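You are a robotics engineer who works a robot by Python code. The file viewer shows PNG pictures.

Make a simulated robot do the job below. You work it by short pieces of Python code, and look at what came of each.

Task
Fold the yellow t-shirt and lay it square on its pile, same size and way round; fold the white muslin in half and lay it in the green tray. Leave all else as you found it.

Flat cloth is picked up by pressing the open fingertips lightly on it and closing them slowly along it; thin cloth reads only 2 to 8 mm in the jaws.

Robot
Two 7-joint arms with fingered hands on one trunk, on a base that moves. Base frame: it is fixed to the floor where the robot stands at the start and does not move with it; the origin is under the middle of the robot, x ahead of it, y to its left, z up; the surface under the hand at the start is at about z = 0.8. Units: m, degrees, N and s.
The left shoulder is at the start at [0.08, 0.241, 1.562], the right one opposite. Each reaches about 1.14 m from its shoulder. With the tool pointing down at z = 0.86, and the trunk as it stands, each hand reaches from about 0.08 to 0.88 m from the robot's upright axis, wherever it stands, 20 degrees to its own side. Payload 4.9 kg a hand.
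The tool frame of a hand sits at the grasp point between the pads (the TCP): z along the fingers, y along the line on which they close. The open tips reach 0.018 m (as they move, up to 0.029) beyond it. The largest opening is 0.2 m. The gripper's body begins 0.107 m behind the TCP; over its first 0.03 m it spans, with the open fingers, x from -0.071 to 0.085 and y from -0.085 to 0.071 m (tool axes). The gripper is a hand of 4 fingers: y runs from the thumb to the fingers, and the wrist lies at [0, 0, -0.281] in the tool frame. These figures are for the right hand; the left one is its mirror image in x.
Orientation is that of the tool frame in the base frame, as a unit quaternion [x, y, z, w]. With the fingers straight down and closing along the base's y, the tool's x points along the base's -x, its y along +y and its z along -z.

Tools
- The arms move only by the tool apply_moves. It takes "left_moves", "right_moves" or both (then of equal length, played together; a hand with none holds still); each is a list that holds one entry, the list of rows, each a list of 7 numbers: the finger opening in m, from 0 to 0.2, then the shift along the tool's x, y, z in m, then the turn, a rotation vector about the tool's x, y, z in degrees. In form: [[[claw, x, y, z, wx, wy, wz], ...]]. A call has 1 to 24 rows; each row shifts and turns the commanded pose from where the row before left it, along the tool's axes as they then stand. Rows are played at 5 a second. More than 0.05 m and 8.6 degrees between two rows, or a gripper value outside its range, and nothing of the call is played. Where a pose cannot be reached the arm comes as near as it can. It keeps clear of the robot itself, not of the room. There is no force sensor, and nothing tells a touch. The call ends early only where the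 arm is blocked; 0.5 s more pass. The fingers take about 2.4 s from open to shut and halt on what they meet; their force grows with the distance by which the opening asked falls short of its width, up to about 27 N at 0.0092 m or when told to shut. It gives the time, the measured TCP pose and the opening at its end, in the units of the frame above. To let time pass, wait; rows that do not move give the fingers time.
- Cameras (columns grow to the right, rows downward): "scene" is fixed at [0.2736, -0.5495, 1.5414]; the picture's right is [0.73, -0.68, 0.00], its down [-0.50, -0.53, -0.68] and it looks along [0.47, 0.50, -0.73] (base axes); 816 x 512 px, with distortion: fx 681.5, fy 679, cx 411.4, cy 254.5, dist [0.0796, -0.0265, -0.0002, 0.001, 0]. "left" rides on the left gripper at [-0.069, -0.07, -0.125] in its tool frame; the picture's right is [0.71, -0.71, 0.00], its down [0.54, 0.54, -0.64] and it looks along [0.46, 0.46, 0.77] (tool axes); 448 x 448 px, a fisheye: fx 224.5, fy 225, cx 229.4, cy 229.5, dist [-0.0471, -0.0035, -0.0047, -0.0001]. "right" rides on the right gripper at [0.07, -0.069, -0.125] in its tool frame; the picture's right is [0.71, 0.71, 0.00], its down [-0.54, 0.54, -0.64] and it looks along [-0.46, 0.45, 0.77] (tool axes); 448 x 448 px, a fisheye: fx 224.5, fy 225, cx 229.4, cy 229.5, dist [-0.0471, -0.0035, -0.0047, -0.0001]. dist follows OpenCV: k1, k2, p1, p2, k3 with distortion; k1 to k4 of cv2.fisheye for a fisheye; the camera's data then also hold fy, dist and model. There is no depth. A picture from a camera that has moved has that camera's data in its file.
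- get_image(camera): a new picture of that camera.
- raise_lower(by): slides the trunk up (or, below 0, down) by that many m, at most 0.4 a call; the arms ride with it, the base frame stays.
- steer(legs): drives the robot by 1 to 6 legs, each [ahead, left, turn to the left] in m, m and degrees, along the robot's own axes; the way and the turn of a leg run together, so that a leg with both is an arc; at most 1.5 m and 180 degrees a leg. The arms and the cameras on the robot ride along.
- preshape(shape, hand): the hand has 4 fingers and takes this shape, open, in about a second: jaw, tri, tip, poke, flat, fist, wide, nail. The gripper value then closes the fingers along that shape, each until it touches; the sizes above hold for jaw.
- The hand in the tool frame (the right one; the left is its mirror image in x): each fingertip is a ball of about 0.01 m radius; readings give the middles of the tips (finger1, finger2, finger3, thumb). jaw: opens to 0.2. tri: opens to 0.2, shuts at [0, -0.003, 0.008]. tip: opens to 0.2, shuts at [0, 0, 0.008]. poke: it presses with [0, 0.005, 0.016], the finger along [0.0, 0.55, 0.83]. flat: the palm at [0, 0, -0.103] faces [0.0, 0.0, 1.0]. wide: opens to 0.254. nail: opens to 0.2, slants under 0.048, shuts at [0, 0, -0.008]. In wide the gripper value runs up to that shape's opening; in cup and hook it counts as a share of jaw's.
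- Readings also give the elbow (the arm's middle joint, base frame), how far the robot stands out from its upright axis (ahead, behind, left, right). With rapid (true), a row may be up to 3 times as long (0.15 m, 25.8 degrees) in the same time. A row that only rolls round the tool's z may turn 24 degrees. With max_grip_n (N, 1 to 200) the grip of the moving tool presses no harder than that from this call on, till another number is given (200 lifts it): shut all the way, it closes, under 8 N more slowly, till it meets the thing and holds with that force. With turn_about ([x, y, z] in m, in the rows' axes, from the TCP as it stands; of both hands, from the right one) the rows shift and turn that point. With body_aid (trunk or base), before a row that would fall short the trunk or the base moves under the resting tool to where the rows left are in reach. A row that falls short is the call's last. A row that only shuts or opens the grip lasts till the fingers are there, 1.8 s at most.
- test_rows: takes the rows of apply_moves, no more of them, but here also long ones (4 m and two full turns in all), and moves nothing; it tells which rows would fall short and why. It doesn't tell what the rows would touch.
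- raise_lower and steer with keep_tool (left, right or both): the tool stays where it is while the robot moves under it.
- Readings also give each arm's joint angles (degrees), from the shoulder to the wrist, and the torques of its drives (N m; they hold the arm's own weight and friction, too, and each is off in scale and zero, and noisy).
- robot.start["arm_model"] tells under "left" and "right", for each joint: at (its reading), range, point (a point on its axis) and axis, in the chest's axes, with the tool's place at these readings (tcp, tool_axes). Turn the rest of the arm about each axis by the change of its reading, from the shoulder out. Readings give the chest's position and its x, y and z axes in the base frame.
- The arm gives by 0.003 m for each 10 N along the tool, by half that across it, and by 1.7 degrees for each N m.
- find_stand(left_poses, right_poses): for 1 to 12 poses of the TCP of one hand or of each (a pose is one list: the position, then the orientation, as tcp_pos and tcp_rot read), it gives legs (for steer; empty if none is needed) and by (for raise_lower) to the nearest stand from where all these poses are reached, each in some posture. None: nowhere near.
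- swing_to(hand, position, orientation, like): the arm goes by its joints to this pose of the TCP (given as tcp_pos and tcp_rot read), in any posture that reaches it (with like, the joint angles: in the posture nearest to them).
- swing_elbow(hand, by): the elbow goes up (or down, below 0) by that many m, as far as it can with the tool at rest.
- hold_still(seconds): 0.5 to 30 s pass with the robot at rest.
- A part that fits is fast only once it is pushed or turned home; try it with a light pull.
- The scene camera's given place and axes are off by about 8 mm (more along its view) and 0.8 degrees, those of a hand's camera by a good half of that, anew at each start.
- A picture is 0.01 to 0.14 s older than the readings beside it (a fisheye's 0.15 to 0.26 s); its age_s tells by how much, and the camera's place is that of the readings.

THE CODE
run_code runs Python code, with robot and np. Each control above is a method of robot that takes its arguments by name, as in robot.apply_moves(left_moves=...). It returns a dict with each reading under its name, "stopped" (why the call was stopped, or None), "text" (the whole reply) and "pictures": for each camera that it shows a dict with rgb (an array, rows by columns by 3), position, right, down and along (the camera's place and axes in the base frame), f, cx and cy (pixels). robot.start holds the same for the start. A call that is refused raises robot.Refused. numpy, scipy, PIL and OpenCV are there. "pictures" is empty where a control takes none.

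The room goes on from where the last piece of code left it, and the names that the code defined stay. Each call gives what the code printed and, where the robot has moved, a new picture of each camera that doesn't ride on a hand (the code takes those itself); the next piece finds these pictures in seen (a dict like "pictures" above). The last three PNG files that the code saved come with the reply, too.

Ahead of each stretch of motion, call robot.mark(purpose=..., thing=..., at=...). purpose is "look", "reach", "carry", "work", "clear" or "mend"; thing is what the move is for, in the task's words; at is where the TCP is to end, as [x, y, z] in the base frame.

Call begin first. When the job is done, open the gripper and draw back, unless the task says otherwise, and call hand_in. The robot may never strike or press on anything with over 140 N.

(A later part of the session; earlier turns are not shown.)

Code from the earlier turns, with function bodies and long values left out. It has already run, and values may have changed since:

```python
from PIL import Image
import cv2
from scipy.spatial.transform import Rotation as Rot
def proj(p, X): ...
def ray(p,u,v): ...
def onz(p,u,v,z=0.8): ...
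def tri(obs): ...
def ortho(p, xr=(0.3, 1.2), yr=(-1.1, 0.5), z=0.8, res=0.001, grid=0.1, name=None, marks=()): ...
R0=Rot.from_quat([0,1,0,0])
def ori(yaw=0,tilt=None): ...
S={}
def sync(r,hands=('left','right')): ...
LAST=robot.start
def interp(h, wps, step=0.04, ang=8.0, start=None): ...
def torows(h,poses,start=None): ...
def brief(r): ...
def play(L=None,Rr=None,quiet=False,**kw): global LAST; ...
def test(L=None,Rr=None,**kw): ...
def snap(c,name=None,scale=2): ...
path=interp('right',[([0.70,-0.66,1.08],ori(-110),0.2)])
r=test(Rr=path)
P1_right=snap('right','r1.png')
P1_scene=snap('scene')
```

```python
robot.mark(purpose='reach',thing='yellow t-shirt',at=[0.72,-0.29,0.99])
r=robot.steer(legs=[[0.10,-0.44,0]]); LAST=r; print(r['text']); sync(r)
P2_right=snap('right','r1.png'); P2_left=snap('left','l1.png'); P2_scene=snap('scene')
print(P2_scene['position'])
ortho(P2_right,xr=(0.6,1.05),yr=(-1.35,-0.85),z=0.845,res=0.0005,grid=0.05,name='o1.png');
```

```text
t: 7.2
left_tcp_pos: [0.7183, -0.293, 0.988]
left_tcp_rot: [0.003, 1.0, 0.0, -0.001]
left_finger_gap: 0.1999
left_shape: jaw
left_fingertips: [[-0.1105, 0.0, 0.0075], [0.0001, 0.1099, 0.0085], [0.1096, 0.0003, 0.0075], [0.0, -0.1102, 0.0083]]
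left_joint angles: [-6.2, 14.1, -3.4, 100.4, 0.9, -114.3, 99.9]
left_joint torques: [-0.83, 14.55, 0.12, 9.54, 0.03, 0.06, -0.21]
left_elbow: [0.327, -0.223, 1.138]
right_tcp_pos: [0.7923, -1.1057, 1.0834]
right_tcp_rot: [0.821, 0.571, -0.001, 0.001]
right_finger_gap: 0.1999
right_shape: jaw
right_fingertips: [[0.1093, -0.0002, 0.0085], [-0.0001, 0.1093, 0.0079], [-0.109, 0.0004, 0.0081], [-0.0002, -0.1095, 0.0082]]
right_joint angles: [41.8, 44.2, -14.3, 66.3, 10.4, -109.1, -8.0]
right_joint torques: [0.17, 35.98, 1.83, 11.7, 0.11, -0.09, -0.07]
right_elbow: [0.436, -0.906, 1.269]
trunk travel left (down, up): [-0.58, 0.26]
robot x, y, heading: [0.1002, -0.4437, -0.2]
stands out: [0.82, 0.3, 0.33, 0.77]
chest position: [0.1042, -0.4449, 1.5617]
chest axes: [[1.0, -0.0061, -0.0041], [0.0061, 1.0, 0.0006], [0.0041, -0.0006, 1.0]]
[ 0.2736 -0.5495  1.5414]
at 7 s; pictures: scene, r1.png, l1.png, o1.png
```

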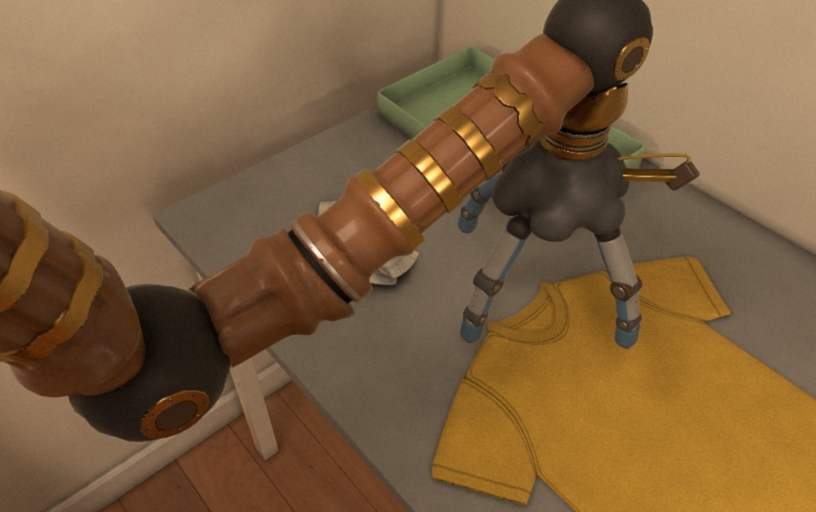

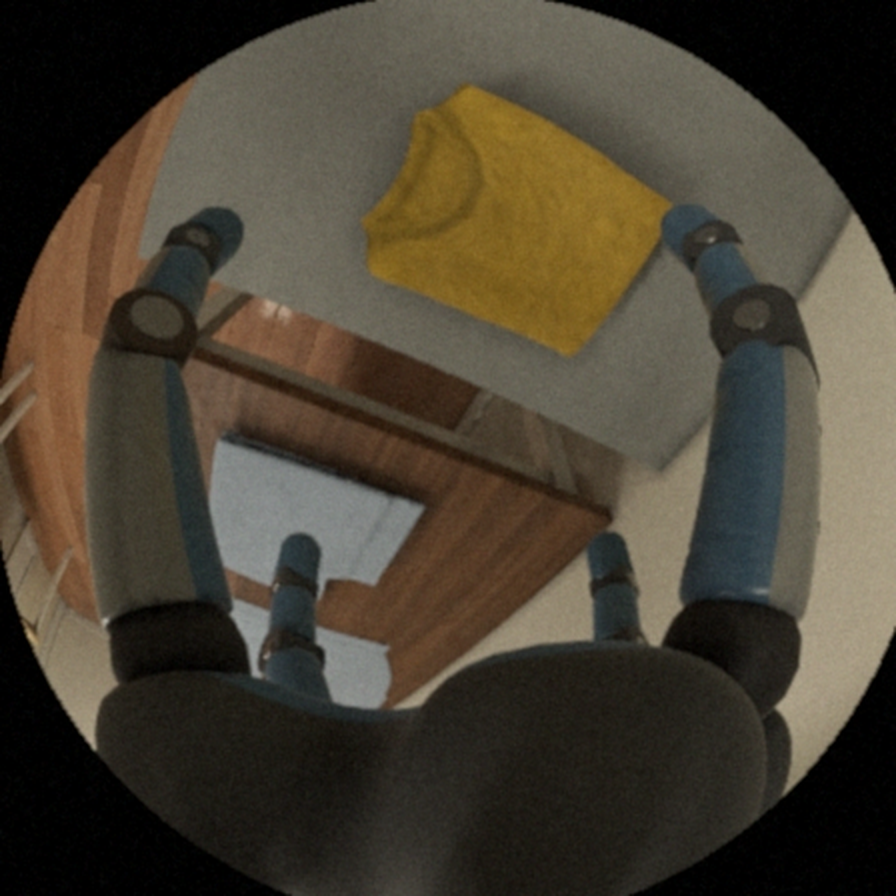

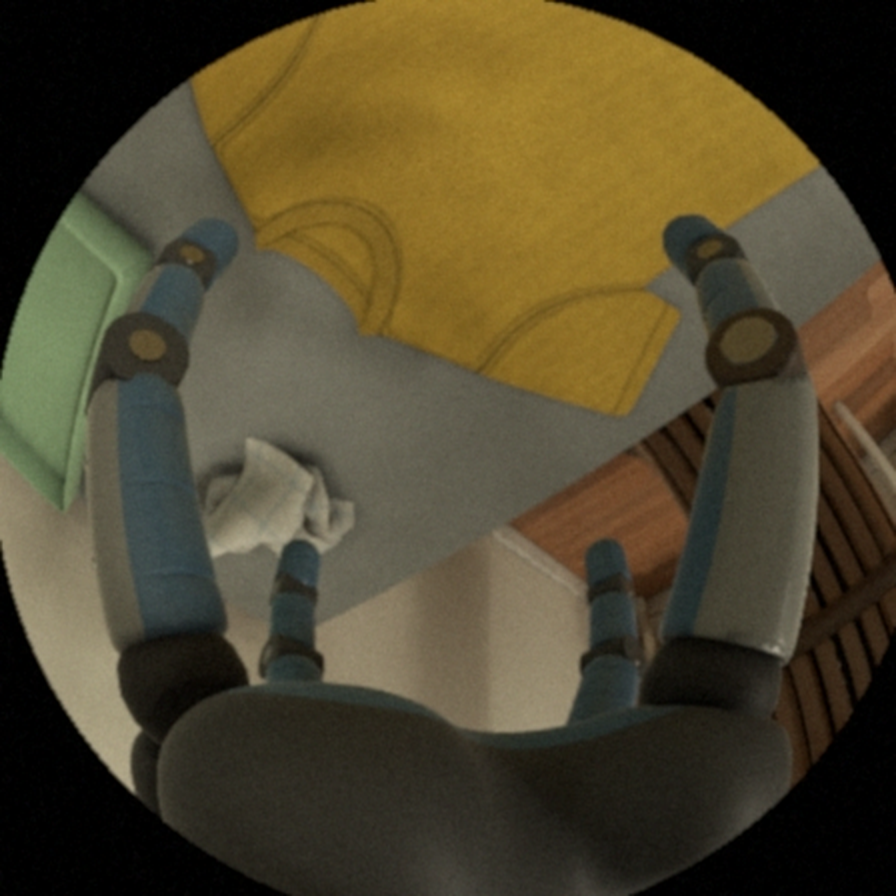

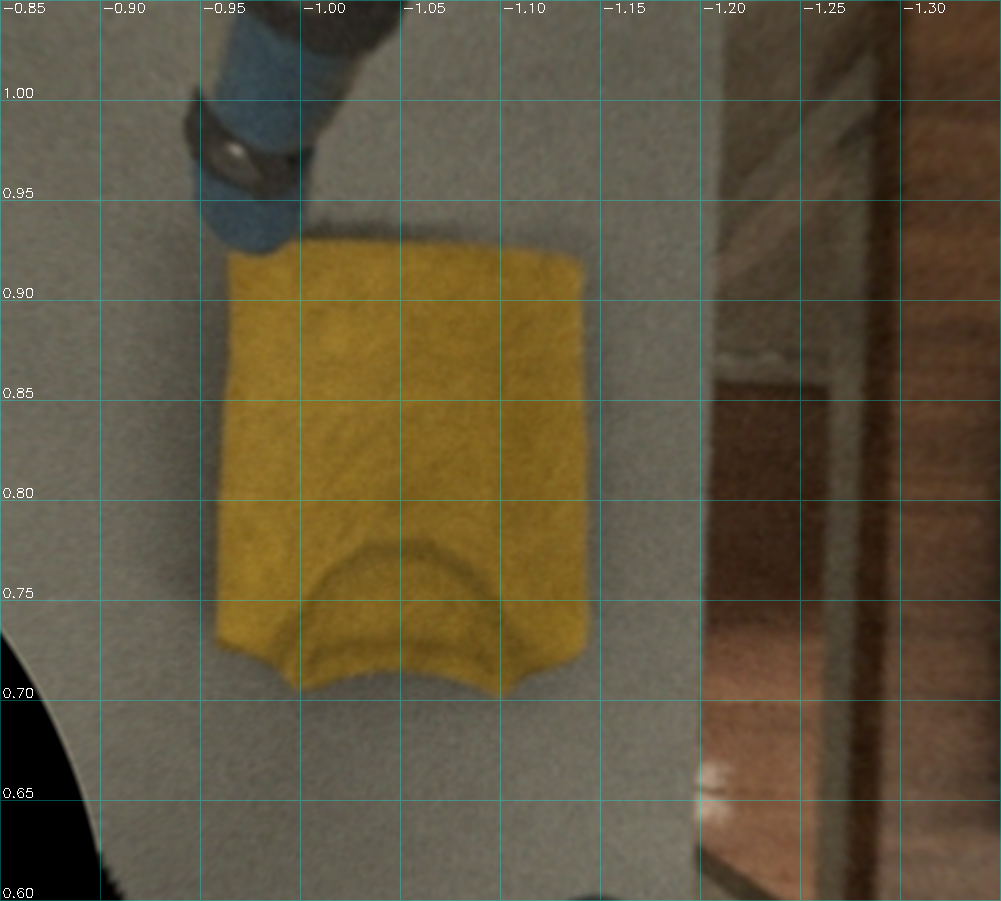

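```python
def crops(items,name,half=14,z=9,cols=7):
    tiles=[]
    for lab,p,u,v in items:
        M=np.array([[z,0,-(u-half)*z],[0,z,-(v-half)*z]],float)
        t=cv2.warpAffine(p['rgb'],M,(2*half*z,2*half*z),flags=cv2.INTER_CUBIC)
        cv2.drawMarker(t,(half*z,half*z),(255,0,0),cv2.MARKER_CROSS,10,1); cv2.putText(t,lab,(3,14),0,0.5,(255,255,255),1)
        tiles.append(t)
    while len(tiles)%cols: tiles.append(np.zeros_like(tiles[0]))
    Image.fromarray(np.vstack([np.hstack(tiles[i:i+cols]) for i in range(0,len(tiles),cols)])).save(name)
h2=lambda u,v:((u+0.5)/2-0.5,(v+0.5)/2-0.5)
OBS=[]
for nm,cam,p,d in [('R0','right',P0_right,dict(HN=(284,86),SNl=(547,258),SNu=(660,301),AN=(524,294),CN=(547,494),CF=(471,541),SFl=(257,514),AF=(281,503))),
  ('R1','right',P1_right,dict(HN=(364,220),HF=(650,369),SFl=(785,228),SFu=(836,211),AF=(773,197),pFR=(457,624),pNL=(372,521),pCR=(329,578),pCL=(346,523))),
  ('R2','right',P2_right,dict(pFR=(572,357),pNL=(468,85),pCR=(362,219),pCL=(416,113))),
  ('L2','left',P2_left,dict(CF=(257,248),CN=(362,335),SNu=(627,416),SNl=(680,314),AN=(648,289))),
  ('L0','left',P0_left,dict(TC=(432,459)))]:
    for k,(u,v) in d.items(): OBS.append([nm,cam,p,k,*h2(u,v)])
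for k,(u,v) in dict(CF=(543,283),CN=(488,322),SFu=(696,257),SFl=(731,315),AF=(706,322),SNu=(432,478),SNl=(527,504),AN=(537,474),TC=(153,215.5)).items():
    OBS.append(['S','scene',P2_scene,k,u,v])
crops([(o[0]+' '+o[3],o[2],o[4],o[5]) for o in OBS],'c.png',half=12,z=9)
for h,p in (('right',P2_right),('left',P2_left)):
    T=Rot.from_quat(LAST[h+'_tcp_rot']).apply(np.array(LAST[h+'_fingertips']))+np.array(LAST[h+'_tcp_pos'])
    uv=proj(p,T); print(h,uv*2+0.5)
    im=cv2.resize(p['rgb'],None,fx=3,fy=3,interpolation=cv2.INTER_CUBIC)
    for q,t in zip(uv,T):
        rr=0.01/np.linalg.norm(t-p['position'])*p['f']*3
        cv2.circle(im,(int(q[0]*3+1),int(q[1]*3+1)),int(rr),(255,0,0),1)
    Image.fromarray(im[250:1000]).save(h+'_tips.png')
```

```text
right [[697.31896477 243.783263  ]
 [611.06269216 555.06086511]
 [309.22482386 554.2725156 ]
 [222.62527256 243.16374649]]
left [[216.8798822  244.87292658]
 [306.72924379 556.86447415]
 [610.20674789 558.57595791]
 [698.91250966 244.94675442]]
at 7 s; pictures: c.png, right_tips.png, left_tips.png
```

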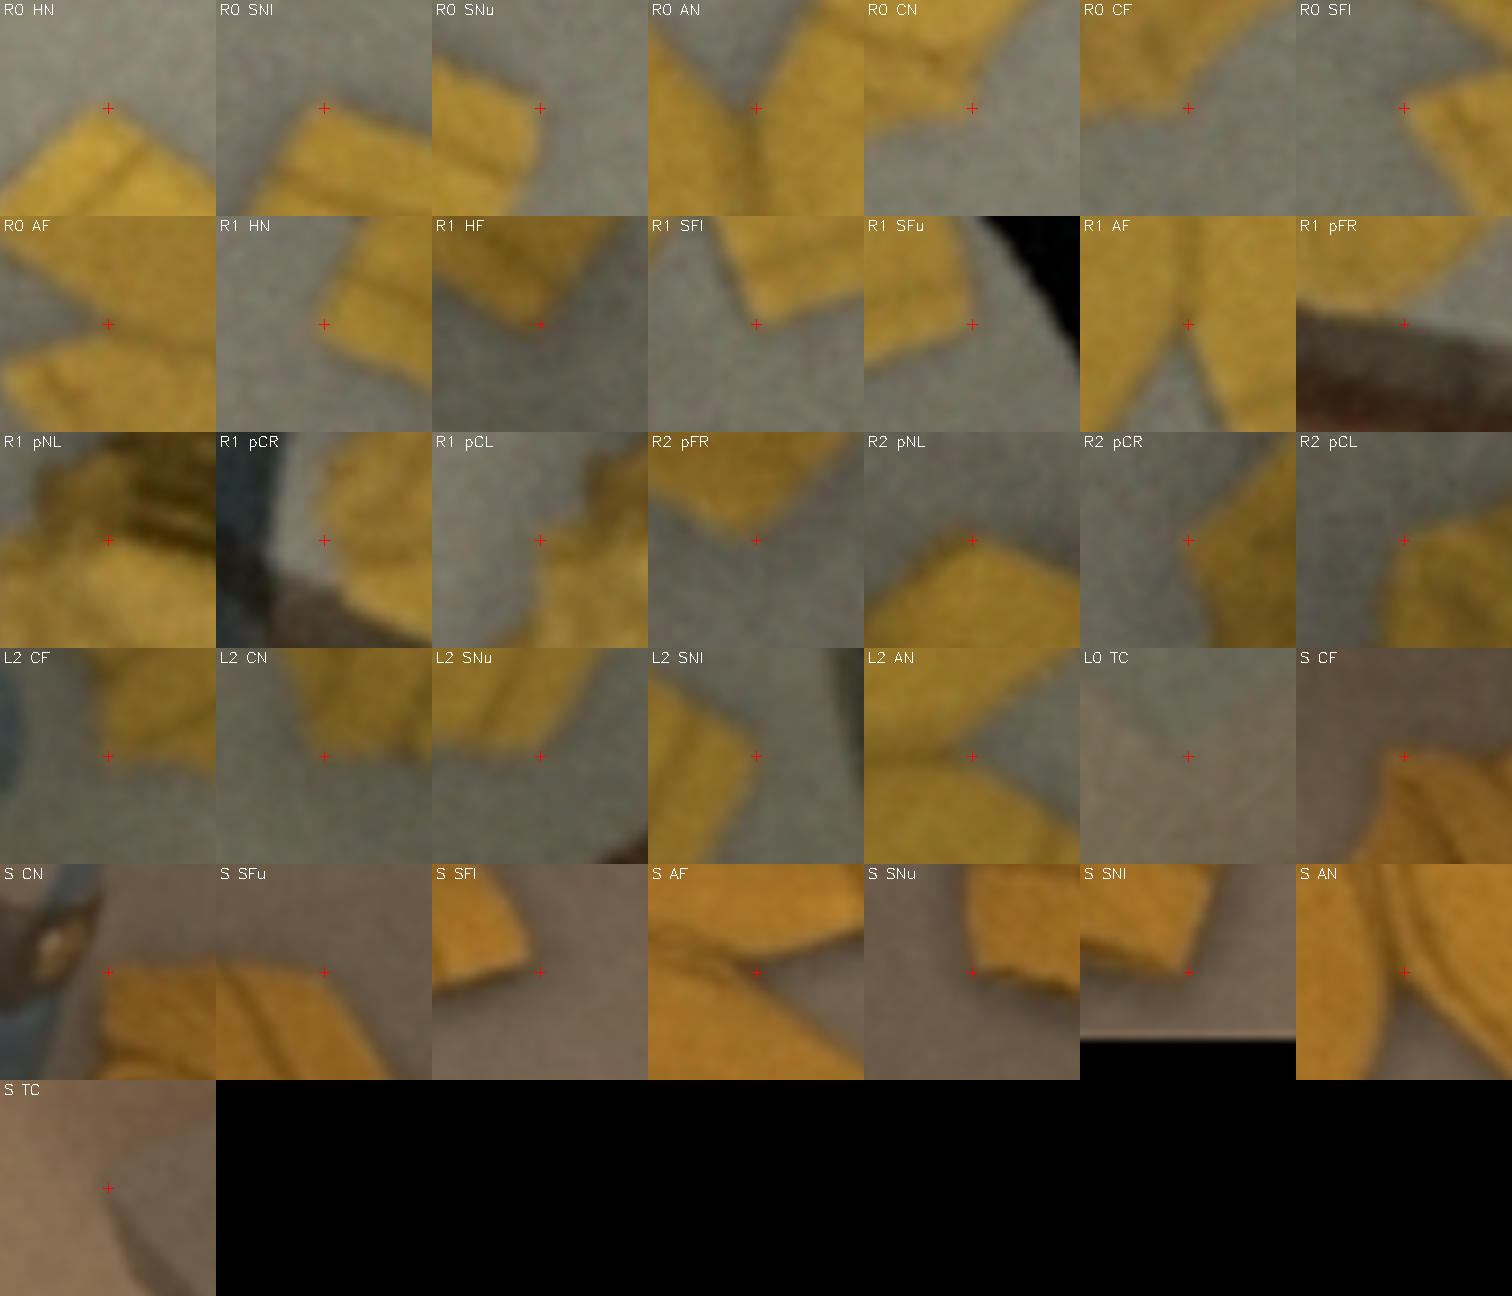

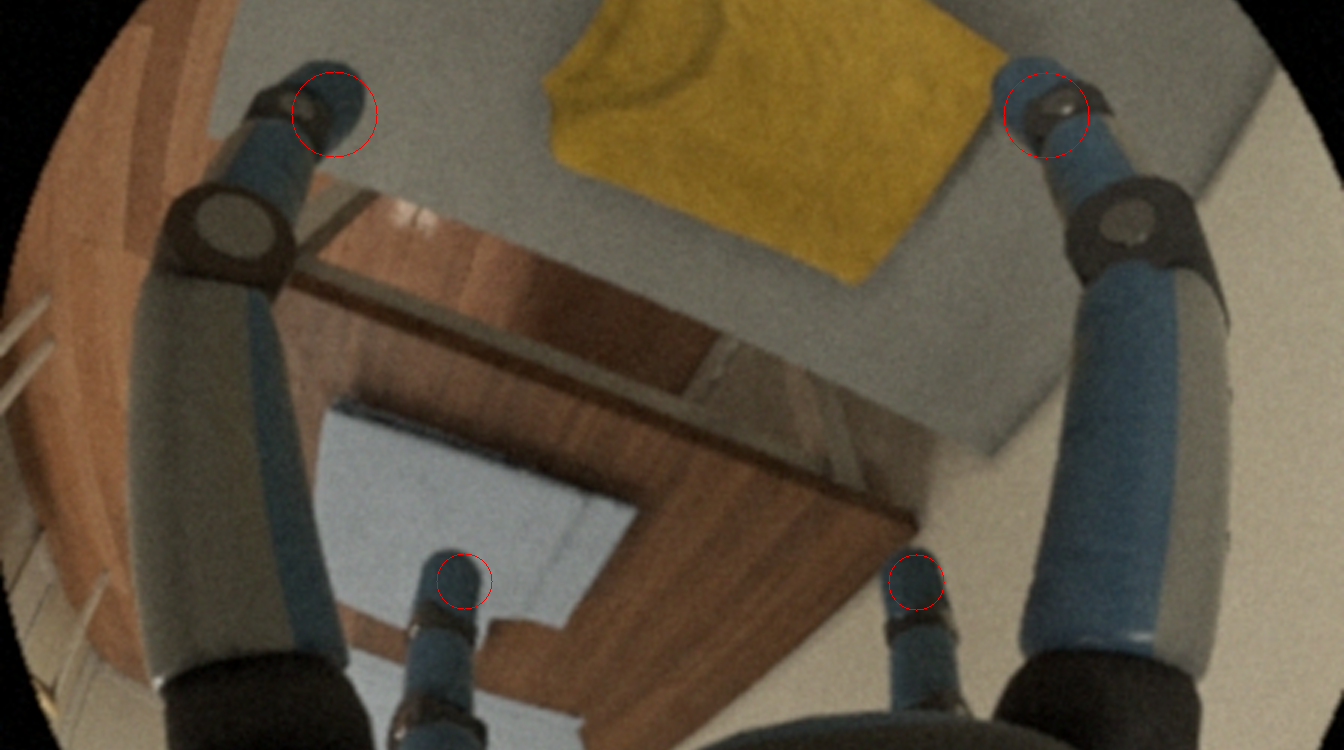

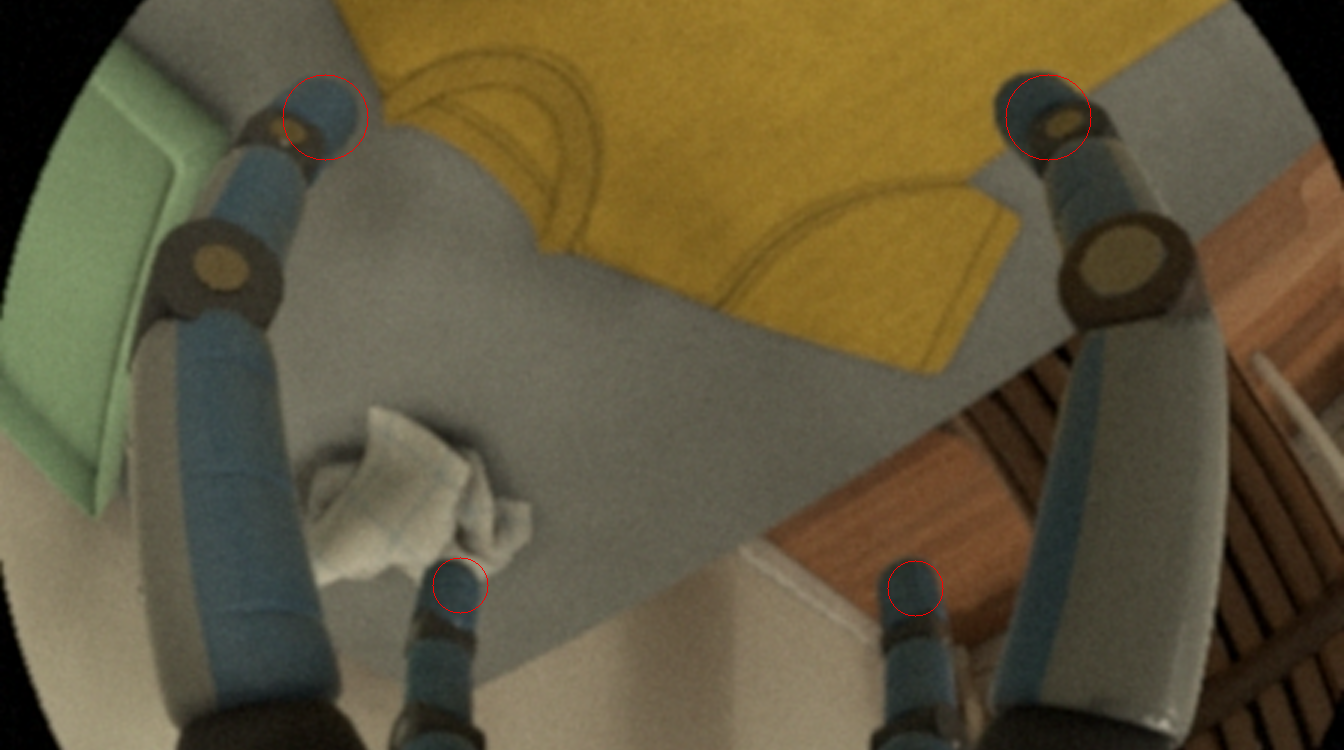

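```python
from scipy.optimize import least_squares
CAL={c:np.zeros(6) for c in ('scene','left','right')}
def fix(p,c,cal=None):
    x=(cal or CAL)[c]; B=np.stack([p['right'],p['down'],p['along']],1)
    U,_,Vt=np.linalg.svd(B); B=U@Vt
    q=dict(p); q['position']=p['position']+B@x[:3]
    B2=B@Rot.from_rotvec(x[3:]).as_matrix(); q['right'],q['down'],q['along']=B2.T
    return q
adj={('R0','AN'):(-1.2,0),('R0','AF'):(0.5,0.8),('R1','pFR'):(-2,-1),('R1','HN'):(-1,0.5),('R1','HF'):(-0.3,1),('S','CF'):(-2,-1),('S','CN'):(-0.5,-0.7),('S','SFl'):(-1,-1),('S','AF'):(-1.3,-1),('S','AN'):(-1,0),('L2','CF'):(-0.7,0.5),('L2','CN'):(-1,0.3),('R0','SNl'):(-1,-1),('R2','pFR'):(-0.7,0),('R2','pNL'):(-1,-1),('R2','pCR'):(-0.7,0),('R1','pCR'):(-1,-2)}
OB=[(o[1],o[2],o[3],o[4]+adj.get((o[0],o[3]),(0,0))[0],o[5]+adj.get((o[0],o[3]),(0,0))[1]) for o in OBS]
names=sorted({o[2] for o in OB})
TIP=[]
for h,p,pts in (('right',P2_right,[(1035,99),(911,576),(450,577),(322,103)]),('left',P2_left,[(316,119),(451,588),(908,589),(1036,113)])):
    T=Rot.from_quat(LAST[h+'_tcp_rot']).apply(np.array(LAST[h+'_fingertips']))+np.array(LAST[h+'_tcp_pos'])
    for t,(u,v) in zip(T,pts): TIP.append((h,p,t,(u-1)/3,(v+250-1)/3))
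X0=np.array([onz(*[ (o[1],o[3],o[4]) for o in OB if o[2]==n][0],0.845 if n[0]=='p' else 0.8) for n in names])
def resid(x):
    cal={c:x[6*i:6*i+6] for i,c in enumerate(('scene','left','right'))}; zt=x[18]; X=x[19:].reshape(-1,3); r=[]
    for c,p,n,u,v in OB: r+=list((proj(fix(p,c,cal),X[names.index(n)])-[u,v])/(1.5 if n[0]=='p' else 0.7))
    for c,p,t,u,v in TIP: r+=list((proj(fix(p,c,cal),t)-[u,v])/0.8)
    for c,s in (('scene',1),('left',0.55),('right',0.55)): r+=list(cal[c][:3]/(0.006*s))+list(cal[c][3:]/np.radians(0.6*s))
    for n,Xi in zip(names,X):
        if n[0]!='p': r.append((Xi[2]-zt+(0.003 if n=='TC' else 0))/0.001)
    return np.array(r)
sol=least_squares(resid,np.r_[np.zeros(18),0.8,X0.ravel()],x_scale=0.01)
x=sol.x; cov=np.linalg.inv(sol.jac.T@sol.jac)
for i,c in enumerate(('scene','left','right')): CAL[c]=x[6*i:6*i+6]; print(c,np.round(CAL[c][:3],4),np.round(np.degrees(CAL[c][3:]),2))
print('z',x[18],np.sqrt(cov[18,18]),'rms',np.sqrt(np.mean(sol.fun**2)))
PT={n:X for n,X in zip(names,x[19:].reshape(-1,3))}
for n in names: print(n,np.round(PT[n],4))
print(np.round(sol.fun[:2*len(OB)+16],1))
```

```text
scene [-0.0017  0.0028 -0.0046] [ 0.15  0.67 -0.07]
left [0.0022 0.0008 0.0004] [0.31 0.29 0.08]
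right [0.0009 0.0033 0.0018] [0.19 0.71 0.43]
z 0.8001627127786697 0.0017123785245830659 rms 0.6177886757050202
AF [ 0.957  -0.4146  0.8002]
AN [ 0.6183 -0.4009  0.8007]
CF [ 0.8507 -0.2196  0.7998]
CN [ 0.7414 -0.2156  0.7997]
HF [ 0.9455 -0.678   0.8002]
HN [ 0.6104 -0.6627  0.8   ]
SFl [ 0.9934 -0.4311  0.8003]
SFu [ 1.0544 -0.3437  0.8002]
SNl [ 0.5836 -0.4144  0.8009]
SNu [ 0.5296 -0.3216  0.7998]
TC [0.5172 0.2834 0.7969]
pCL [ 0.7108 -0.9979  0.8437]
pCR [ 0.7092 -1.0959  0.8605]
pFR [ 0.9183 -1.1343  0.8632]
pNL [ 0.7351 -0.9602  0.8614]
[-0.8 -1.   0.   0.2  0.1 -1.1  1.1  1.3 -0.2  1.5 -0.4  1.2  0.2 -1.5
  0.2 -0.3  0.6 -1.  -0.  -0.   0.2 -0.3 -0.   0.5 -0.1  0.2  0.4  0.2
  0.5  0.1  0.3  0.   0.7  0.  -0.2 -0.1 -0.3 -0.1 -0.2 -0.  -0.4 -0.1
  0.8 -0.2  0.6 -0.   0.3  0.   0.2 -1.6 -1.2  0.3  0.2  0.6 -0.3 -0.3
 -0.1  0.2 -0.3  0.1  0.2 -0.7  0.  -0.2 -0.  -0.9 -1.   0.3  1.   1.5
  0.4 -0.1 -0.5  0.  -0.6 -0.5  1.  -0.  -0.4  0.4 -0.7 -0.1 -0.  -0.5
 -0.3  0.2  0.4  0.7]
at 7 s; pictures: none, as the robot has not moved
```

```python
def look(c,name=None,scale=2):
    return fix(snap(c,name,scale),c)
C2r=fix(P2_right,'right'); C1r=fix(P1_right,'right'); C0r=fix(P0_right,'right'); C2s=fix(P2_scene,'scene'); C2l=fix(P2_left,'left')
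ortho(C2r,xr=(0.65,1.0),yr=(-1.25,-0.85),z=0.861,res=0.0005,grid=0.05,name='o1.png');
ortho(C2s,xr=(0.45,1.1),yr=(-0.75,-0.1),z=0.80,res=0.0007,grid=0.05,name='o2.png',marks=[PT[n] for n in PT]);
im=cv2.resize(P1_right['rgb'][230:325,150:270],None,fx=9,fy=9,interpolation=cv2.INTER_CUBIC); Image.fromarray(np.clip(im*1.6,0,255).astype(np.uint8)).save('c.png')
cH=(PT['HF']+PT['HN'])/2; cC=(PT['CF']+PT['CN'])/2
ax=cC-cH; ax[2]=0; Ls=np.linalg.norm(ax); ax/=Ls; lat=np.array([ax[1],-ax[0],0])
print(cH,cC,Ls,ax,lat,np.degrees(np.arctan2(ax[0],ax[1])))
for n in PT: print(n,np.round([(PT[n]-cH)@ax,(PT[n]-cH)@lat],3))
```

```text
[ 0.77792564 -0.67033098  0.80009372] [ 0.79601552 -0.21759397  0.79978355] 0.45309827338526115 [0.03992487 0.99920268 0.        ] [ 0.99920268 -0.03992487  0.        ] 2.2881345307739895
AF [0.263 0.169]
AN [ 0.263 -0.17 ]
CF [0.453 0.055]
CN [ 0.453 -0.055]
HF [-0.001  0.168]
HN [ 0.001 -0.168]
SFl [0.248 0.206]
SFu [0.337 0.263]
SNl [ 0.248 -0.204]
SNu [ 0.339 -0.262]
TC [ 0.943 -0.299]
pCL [-0.33  -0.054]
pCR [-0.428 -0.052]
pFR [-0.458  0.159]
pNL [-0.291 -0.031]
at 7 s; pictures: o1.png, o2.png, c.png
```

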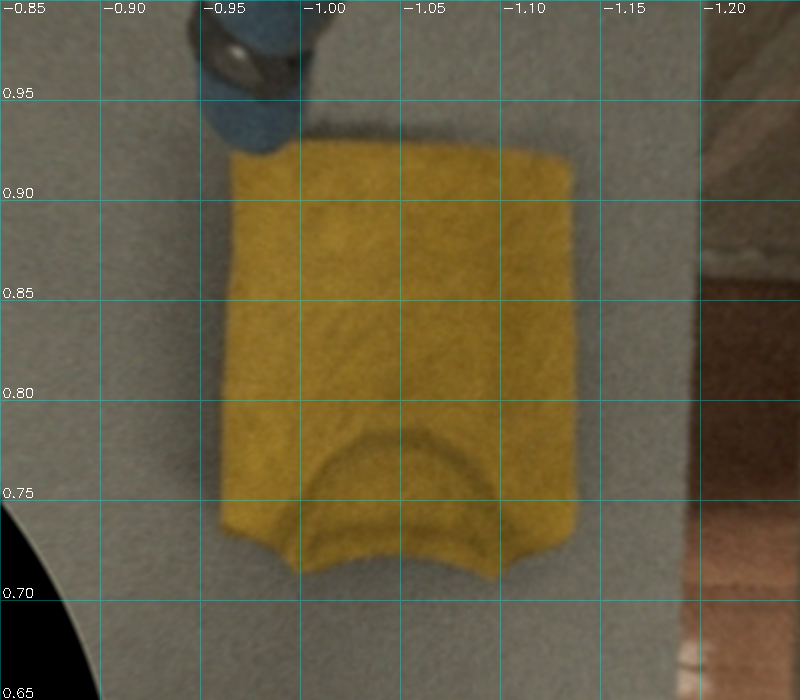

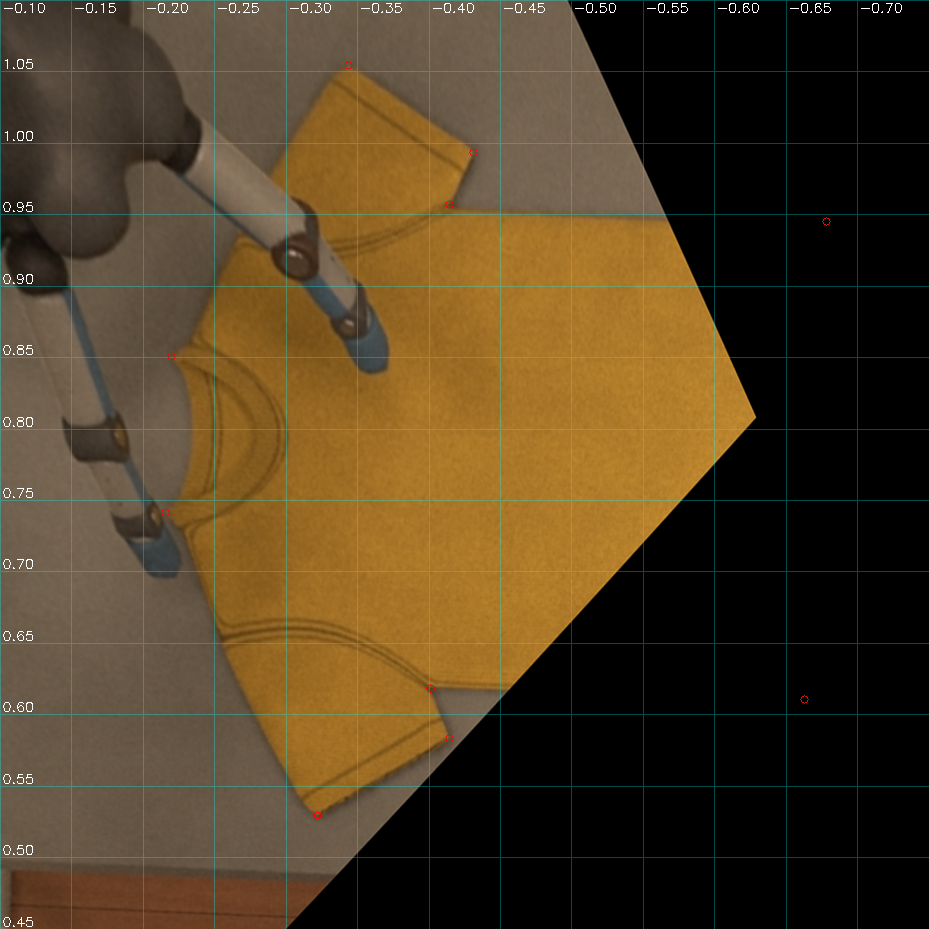

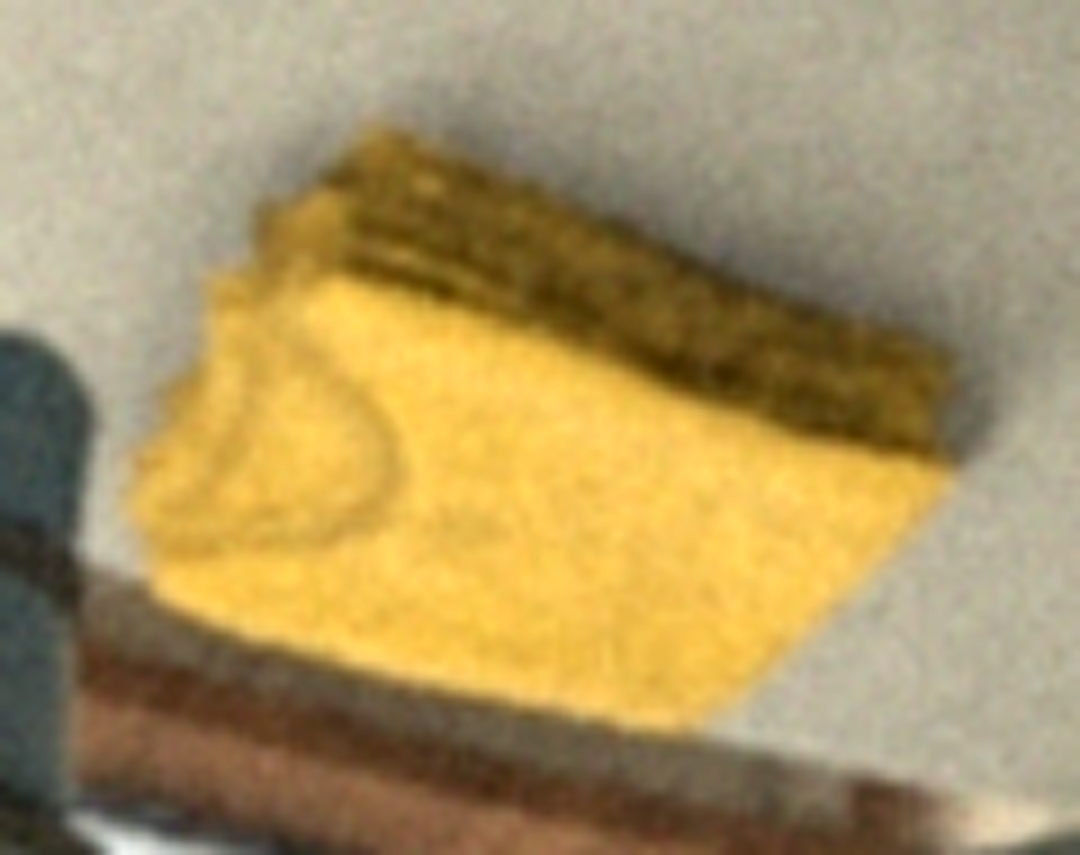

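```python
def sp(s,l,z): 
    q=cH+ax*s+lat*l; q[2]=z; return q
GL=sp(0.410,0.09,0.8); GR=sp(0.018,0.09,0.8); print(GL,GR)
robot.mark(purpose='reach',thing='yellow t-shirt',at=[float(v) for v in GL+[0,0,0.018]])
r=robot.preshape(shape='tip',hand='left'); print(r['left_fingertips'],r['left_finger_gap'])
r=robot.preshape(shape='tip',hand='right'); print(r['right_fingertips'],r['right_finger_gap']); LAST=r
YAW=-92.3
pl=interp('left',[(GL+[0,0,0.06],ori(YAW),0.04,13)]); pr=interp('right',[(GR+[0,0,0.06],ori(YAW),0.04,13)])
test(pl,pr)
```

```text
[ 0.88422307 -0.26425112  0.8       ] [ 0.86857252 -0.65593857  0.8       ]
[[-0.1427, 0.0, -0.0105], [0.0001, 0.1099, 0.0085], [0.143, 0.0002, -0.0102], [0.0, -0.1102, 0.0083]] 0.1999
[[0.1441, 0.0005, -0.0118], [-0.0001, 0.1093, 0.0079], [-0.1439, 0.0, -0.0116], [-0.0002, -0.1095, 0.0082]] 0.1999
every row is in reach
left fingertips at the last pose, as now bent (base frame): [[0.878, -0.411, 0.874], [0.993, -0.269, 0.854], [0.889, -0.119, 0.875], [0.774, -0.26, 0.853]]
right fingertips at the last pose, as now bent (base frame): [[0.874, -0.513, 0.871], [0.977, -0.661, 0.851], [0.862, -0.801, 0.871], [0.758, -0.653, 0.851]]
at 9 s; pictures: scene
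```

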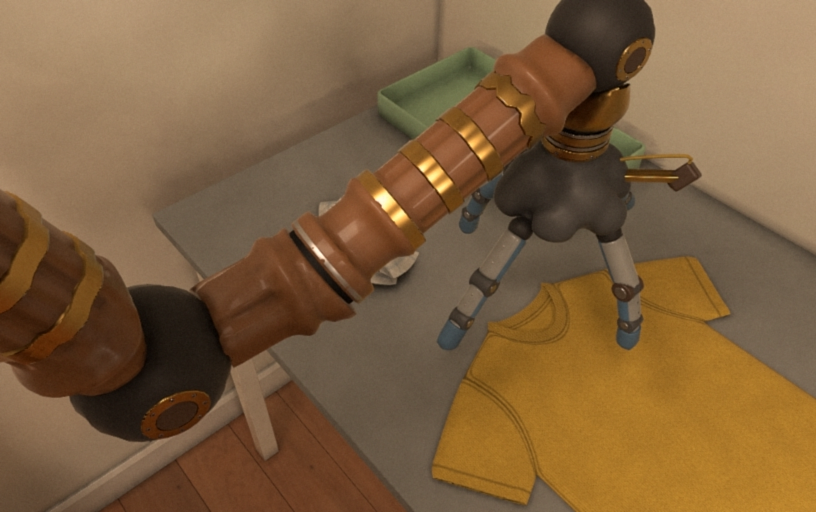

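```python
pl=interp('left',[(GL+[0,0,0.07],ori(YAW),0.04,13),(GL+[0,0,0.028],None,None,2)]); pr=interp('right',[(GR+[0,0,0.08],ori(YAW),0.04,13),(GR+[0,0,0.028],None,None,2)])
r=play(pl,pr)
def tips(r):
    for h in ('left','right'):
        print(h,'tips',r[h+'_fingertips'],'tau',r[h+'_joint torques'])
tips(r)
def both(name='h.png',scale=2):
    a=look('left');b=look('right')
    im=Image.fromarray(np.hstack([a['rgb'],b['rgb']])); im.resize((im.width*scale,im.height*scale),Image.LANCZOS).save(name); return a,b
A3,B3=both()
```

```text
t=13.2 stopped=None base=[0.1001, -0.4439, -0.3] trunk=[-0.58, 0.26]
 left: [0.885, -0.2649, 0.8275] err=[ 0.0008 -0.0006 -0.0005] 0.2deg gap=0.0389 q=[1.8, 38.1, -16.1, 41.4, 10.0, -78.3, 7.2]
 right: [0.8686, -0.6565, 0.8275] err=[ 0.     -0.0006 -0.0005] 0.2deg gap=0.0393 q=[7.3, 35.4, -22.4, 47.2, 12.9, -80.5, 11.2]
left tips [[-0.1451, -0.0005, -0.0132], [0.0, 0.0287, 0.0075], [0.1464, 0.0004, -0.0132], [-0.0006, -0.03, 0.0098]] tau [0.55, 22.04, 2.38, 9.72, -0.06, -0.16, -0.2]
right tips [[0.144, 0.0001, -0.0112], [0.0004, 0.0301, 0.0081], [-0.1444, 0.0008, -0.0101], [-0.0003, -0.03, 0.0075]] tau [-0.89, 31.21, 1.34, 11.62, 0.06, -0.16, -0.01]
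at 13 s; pictures: scene, h.png
```

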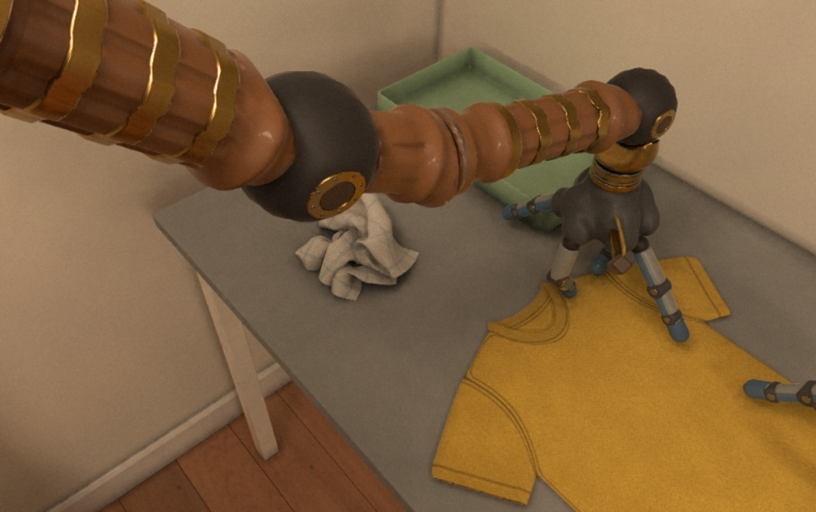

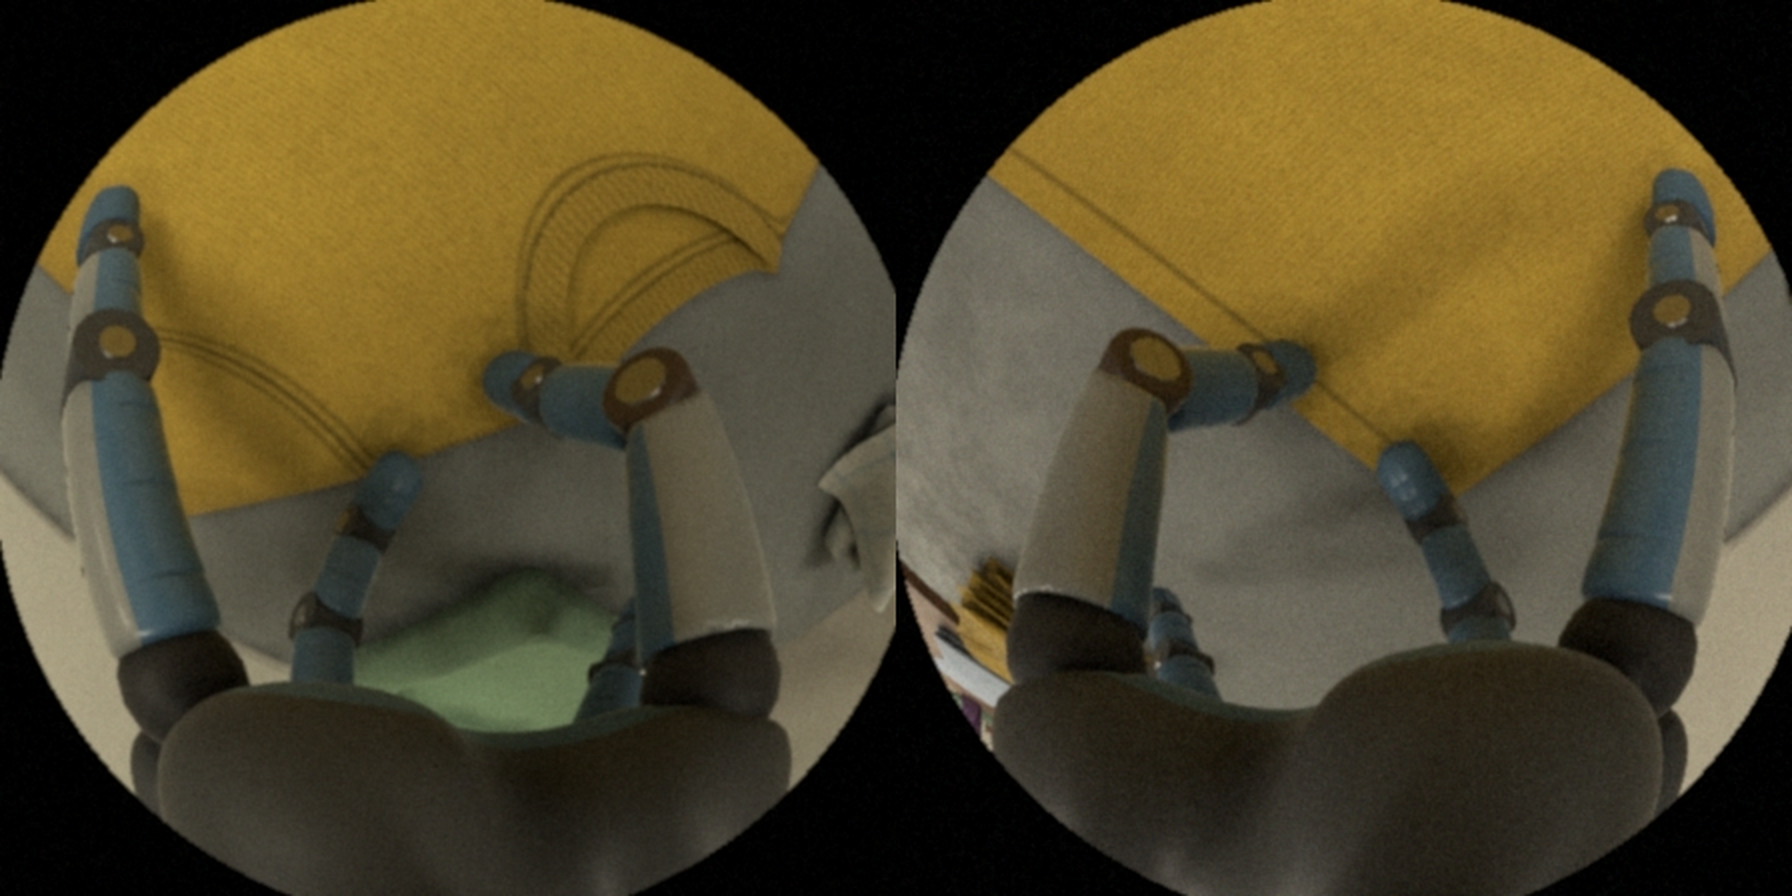

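```python
def wtips(r,h):
    return Rot.from_quat(r[h+'_tcp_rot']).apply(np.array(r[h+'_fingertips']))+np.array(r[h+'_tcp_pos'])
ortho(A3,xr=(0.72,1.06),yr=(-0.42,-0.15),res=0.0004,grid=0.05,name='o1.png',marks=list(wtips(r,'left'))+list(PT.values()));
ortho(B3,xr=(0.72,1.06),yr=(-0.75,-0.48),res=0.0004,grid=0.05,name='o2.png',marks=list(wtips(r,'right'))+list(PT.values()));
```

```text
at 13 s; pictures: o1.png, o2.png
```

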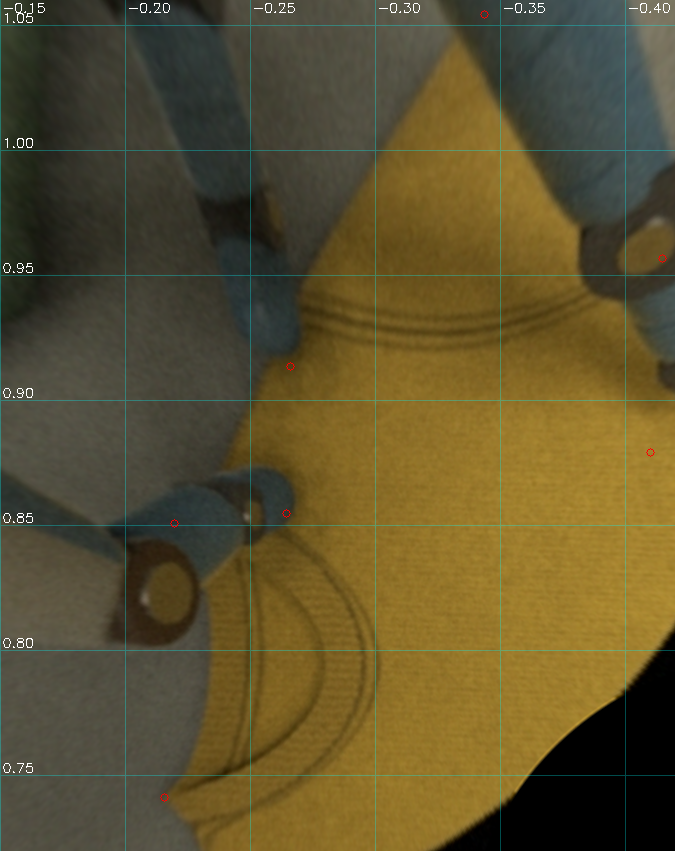

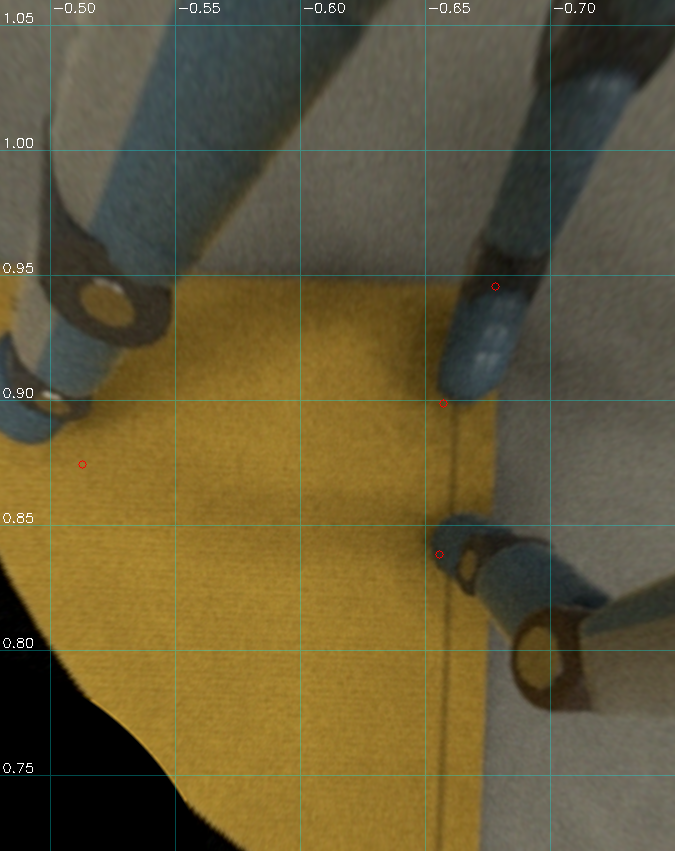

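```python
GL=GL+[-0.0005,-0.002,0]
r=play(interp('left',[(GL+[0,0,0.016],None,None,2)]),interp('right',[(GR+[0,0,0.016],None,None,2)])); tips(r)
```

```text
t=14.1 stopped=None base=[0.1001, -0.4438, -0.2] trunk=[-0.58, 0.26]
 left: [0.8852, -0.2668, 0.8197] err=[ 0.0015 -0.0005  0.0037] 0.3deg gap=0.0399 q=[1.0, 39.4, -16.0, 37.6, 10.3, -75.8, 7.1]
 right: [0.8693, -0.6565, 0.8205] err=[ 0.0007 -0.0006  0.0045] 0.2deg gap=0.0401 q=[6.6, 36.6, -22.2, 43.7, 13.3, -78.5, 10.8]
left tips [[-0.1451, -0.0005, -0.0132], [-0.0003, 0.029, 0.0067], [0.1464, 0.0004, -0.0132], [0.0002, -0.0297, 0.0085]] tau [-1.25, 18.43, 2.2, 6.28, 0.21, 0.15, -0.23]
right tips [[0.144, 0.0001, -0.0112], [0.0007, 0.0293, 0.0079], [-0.1444, 0.0008, -0.0101], [-0.0008, -0.0293, 0.0081]] tau [-1.24, 25.87, 1.04, 7.81, -0.03, 0.39, -0.08]
at 14 s; pictures: scene
```

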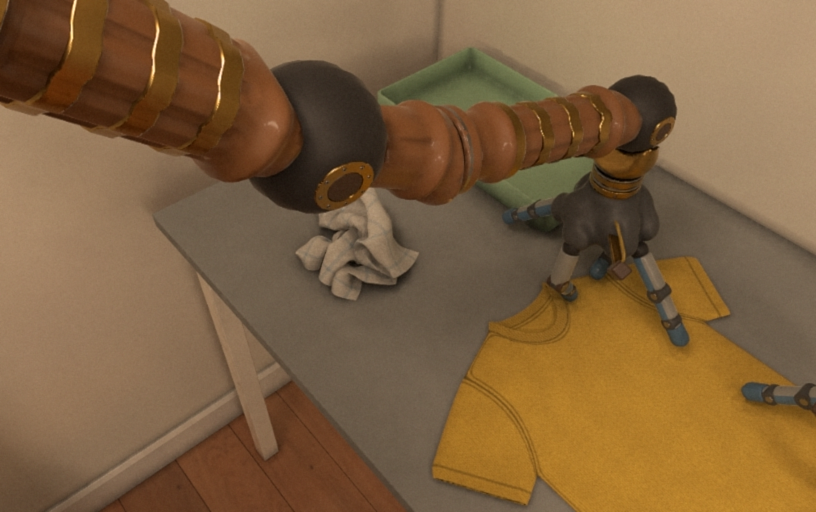

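```python
r=play(interp('left',[(GL+[0,0,0.0175],None,0.0,8),(None,None,0.0,1)]),interp('right',[(GR+[0,0,0.018],None,0.0,8),(None,None,0.0,1)])); tips(r)
A4,B4=both()
```

```text
t=18.1 stopped=None base=[0.1002, -0.4439, -0.2] trunk=[-0.58, 0.26]
 left: [0.8849, -0.2672, 0.8169] err=[ 0.0012 -0.0009 -0.0006] 0.2deg gap=0.0176 q=[1.1, 39.1, -15.9, 38.1, 10.3, -76.0, 7.1]
 right: [0.8686, -0.6572, 0.8173] err=[ 0.     -0.0013 -0.0007] 0.3deg gap=0.0199 q=[6.9, 36.0, -22.2, 44.5, 13.2, -78.6, 10.8]
left tips [[-0.1169, 0.0004, 0.0057], [0.0011, 0.0098, 0.003], [0.1152, -0.0003, 0.006], [-0.0013, -0.0112, 0.0044]] tau [0.89, 22.56, 2.19, 9.29, -0.2, -0.17, -0.27]
right tips [[0.1179, -0.0006, 0.0059], [0.0005, 0.0075, 0.0005], [-0.1158, -0.0002, 0.0063], [-0.0007, -0.0122, 0.0035]] tau [-1.09, 31.25, 1.46, 10.46, -0.09, -0.1, 0.01]
at 18 s; pictures: scene, h.png
```

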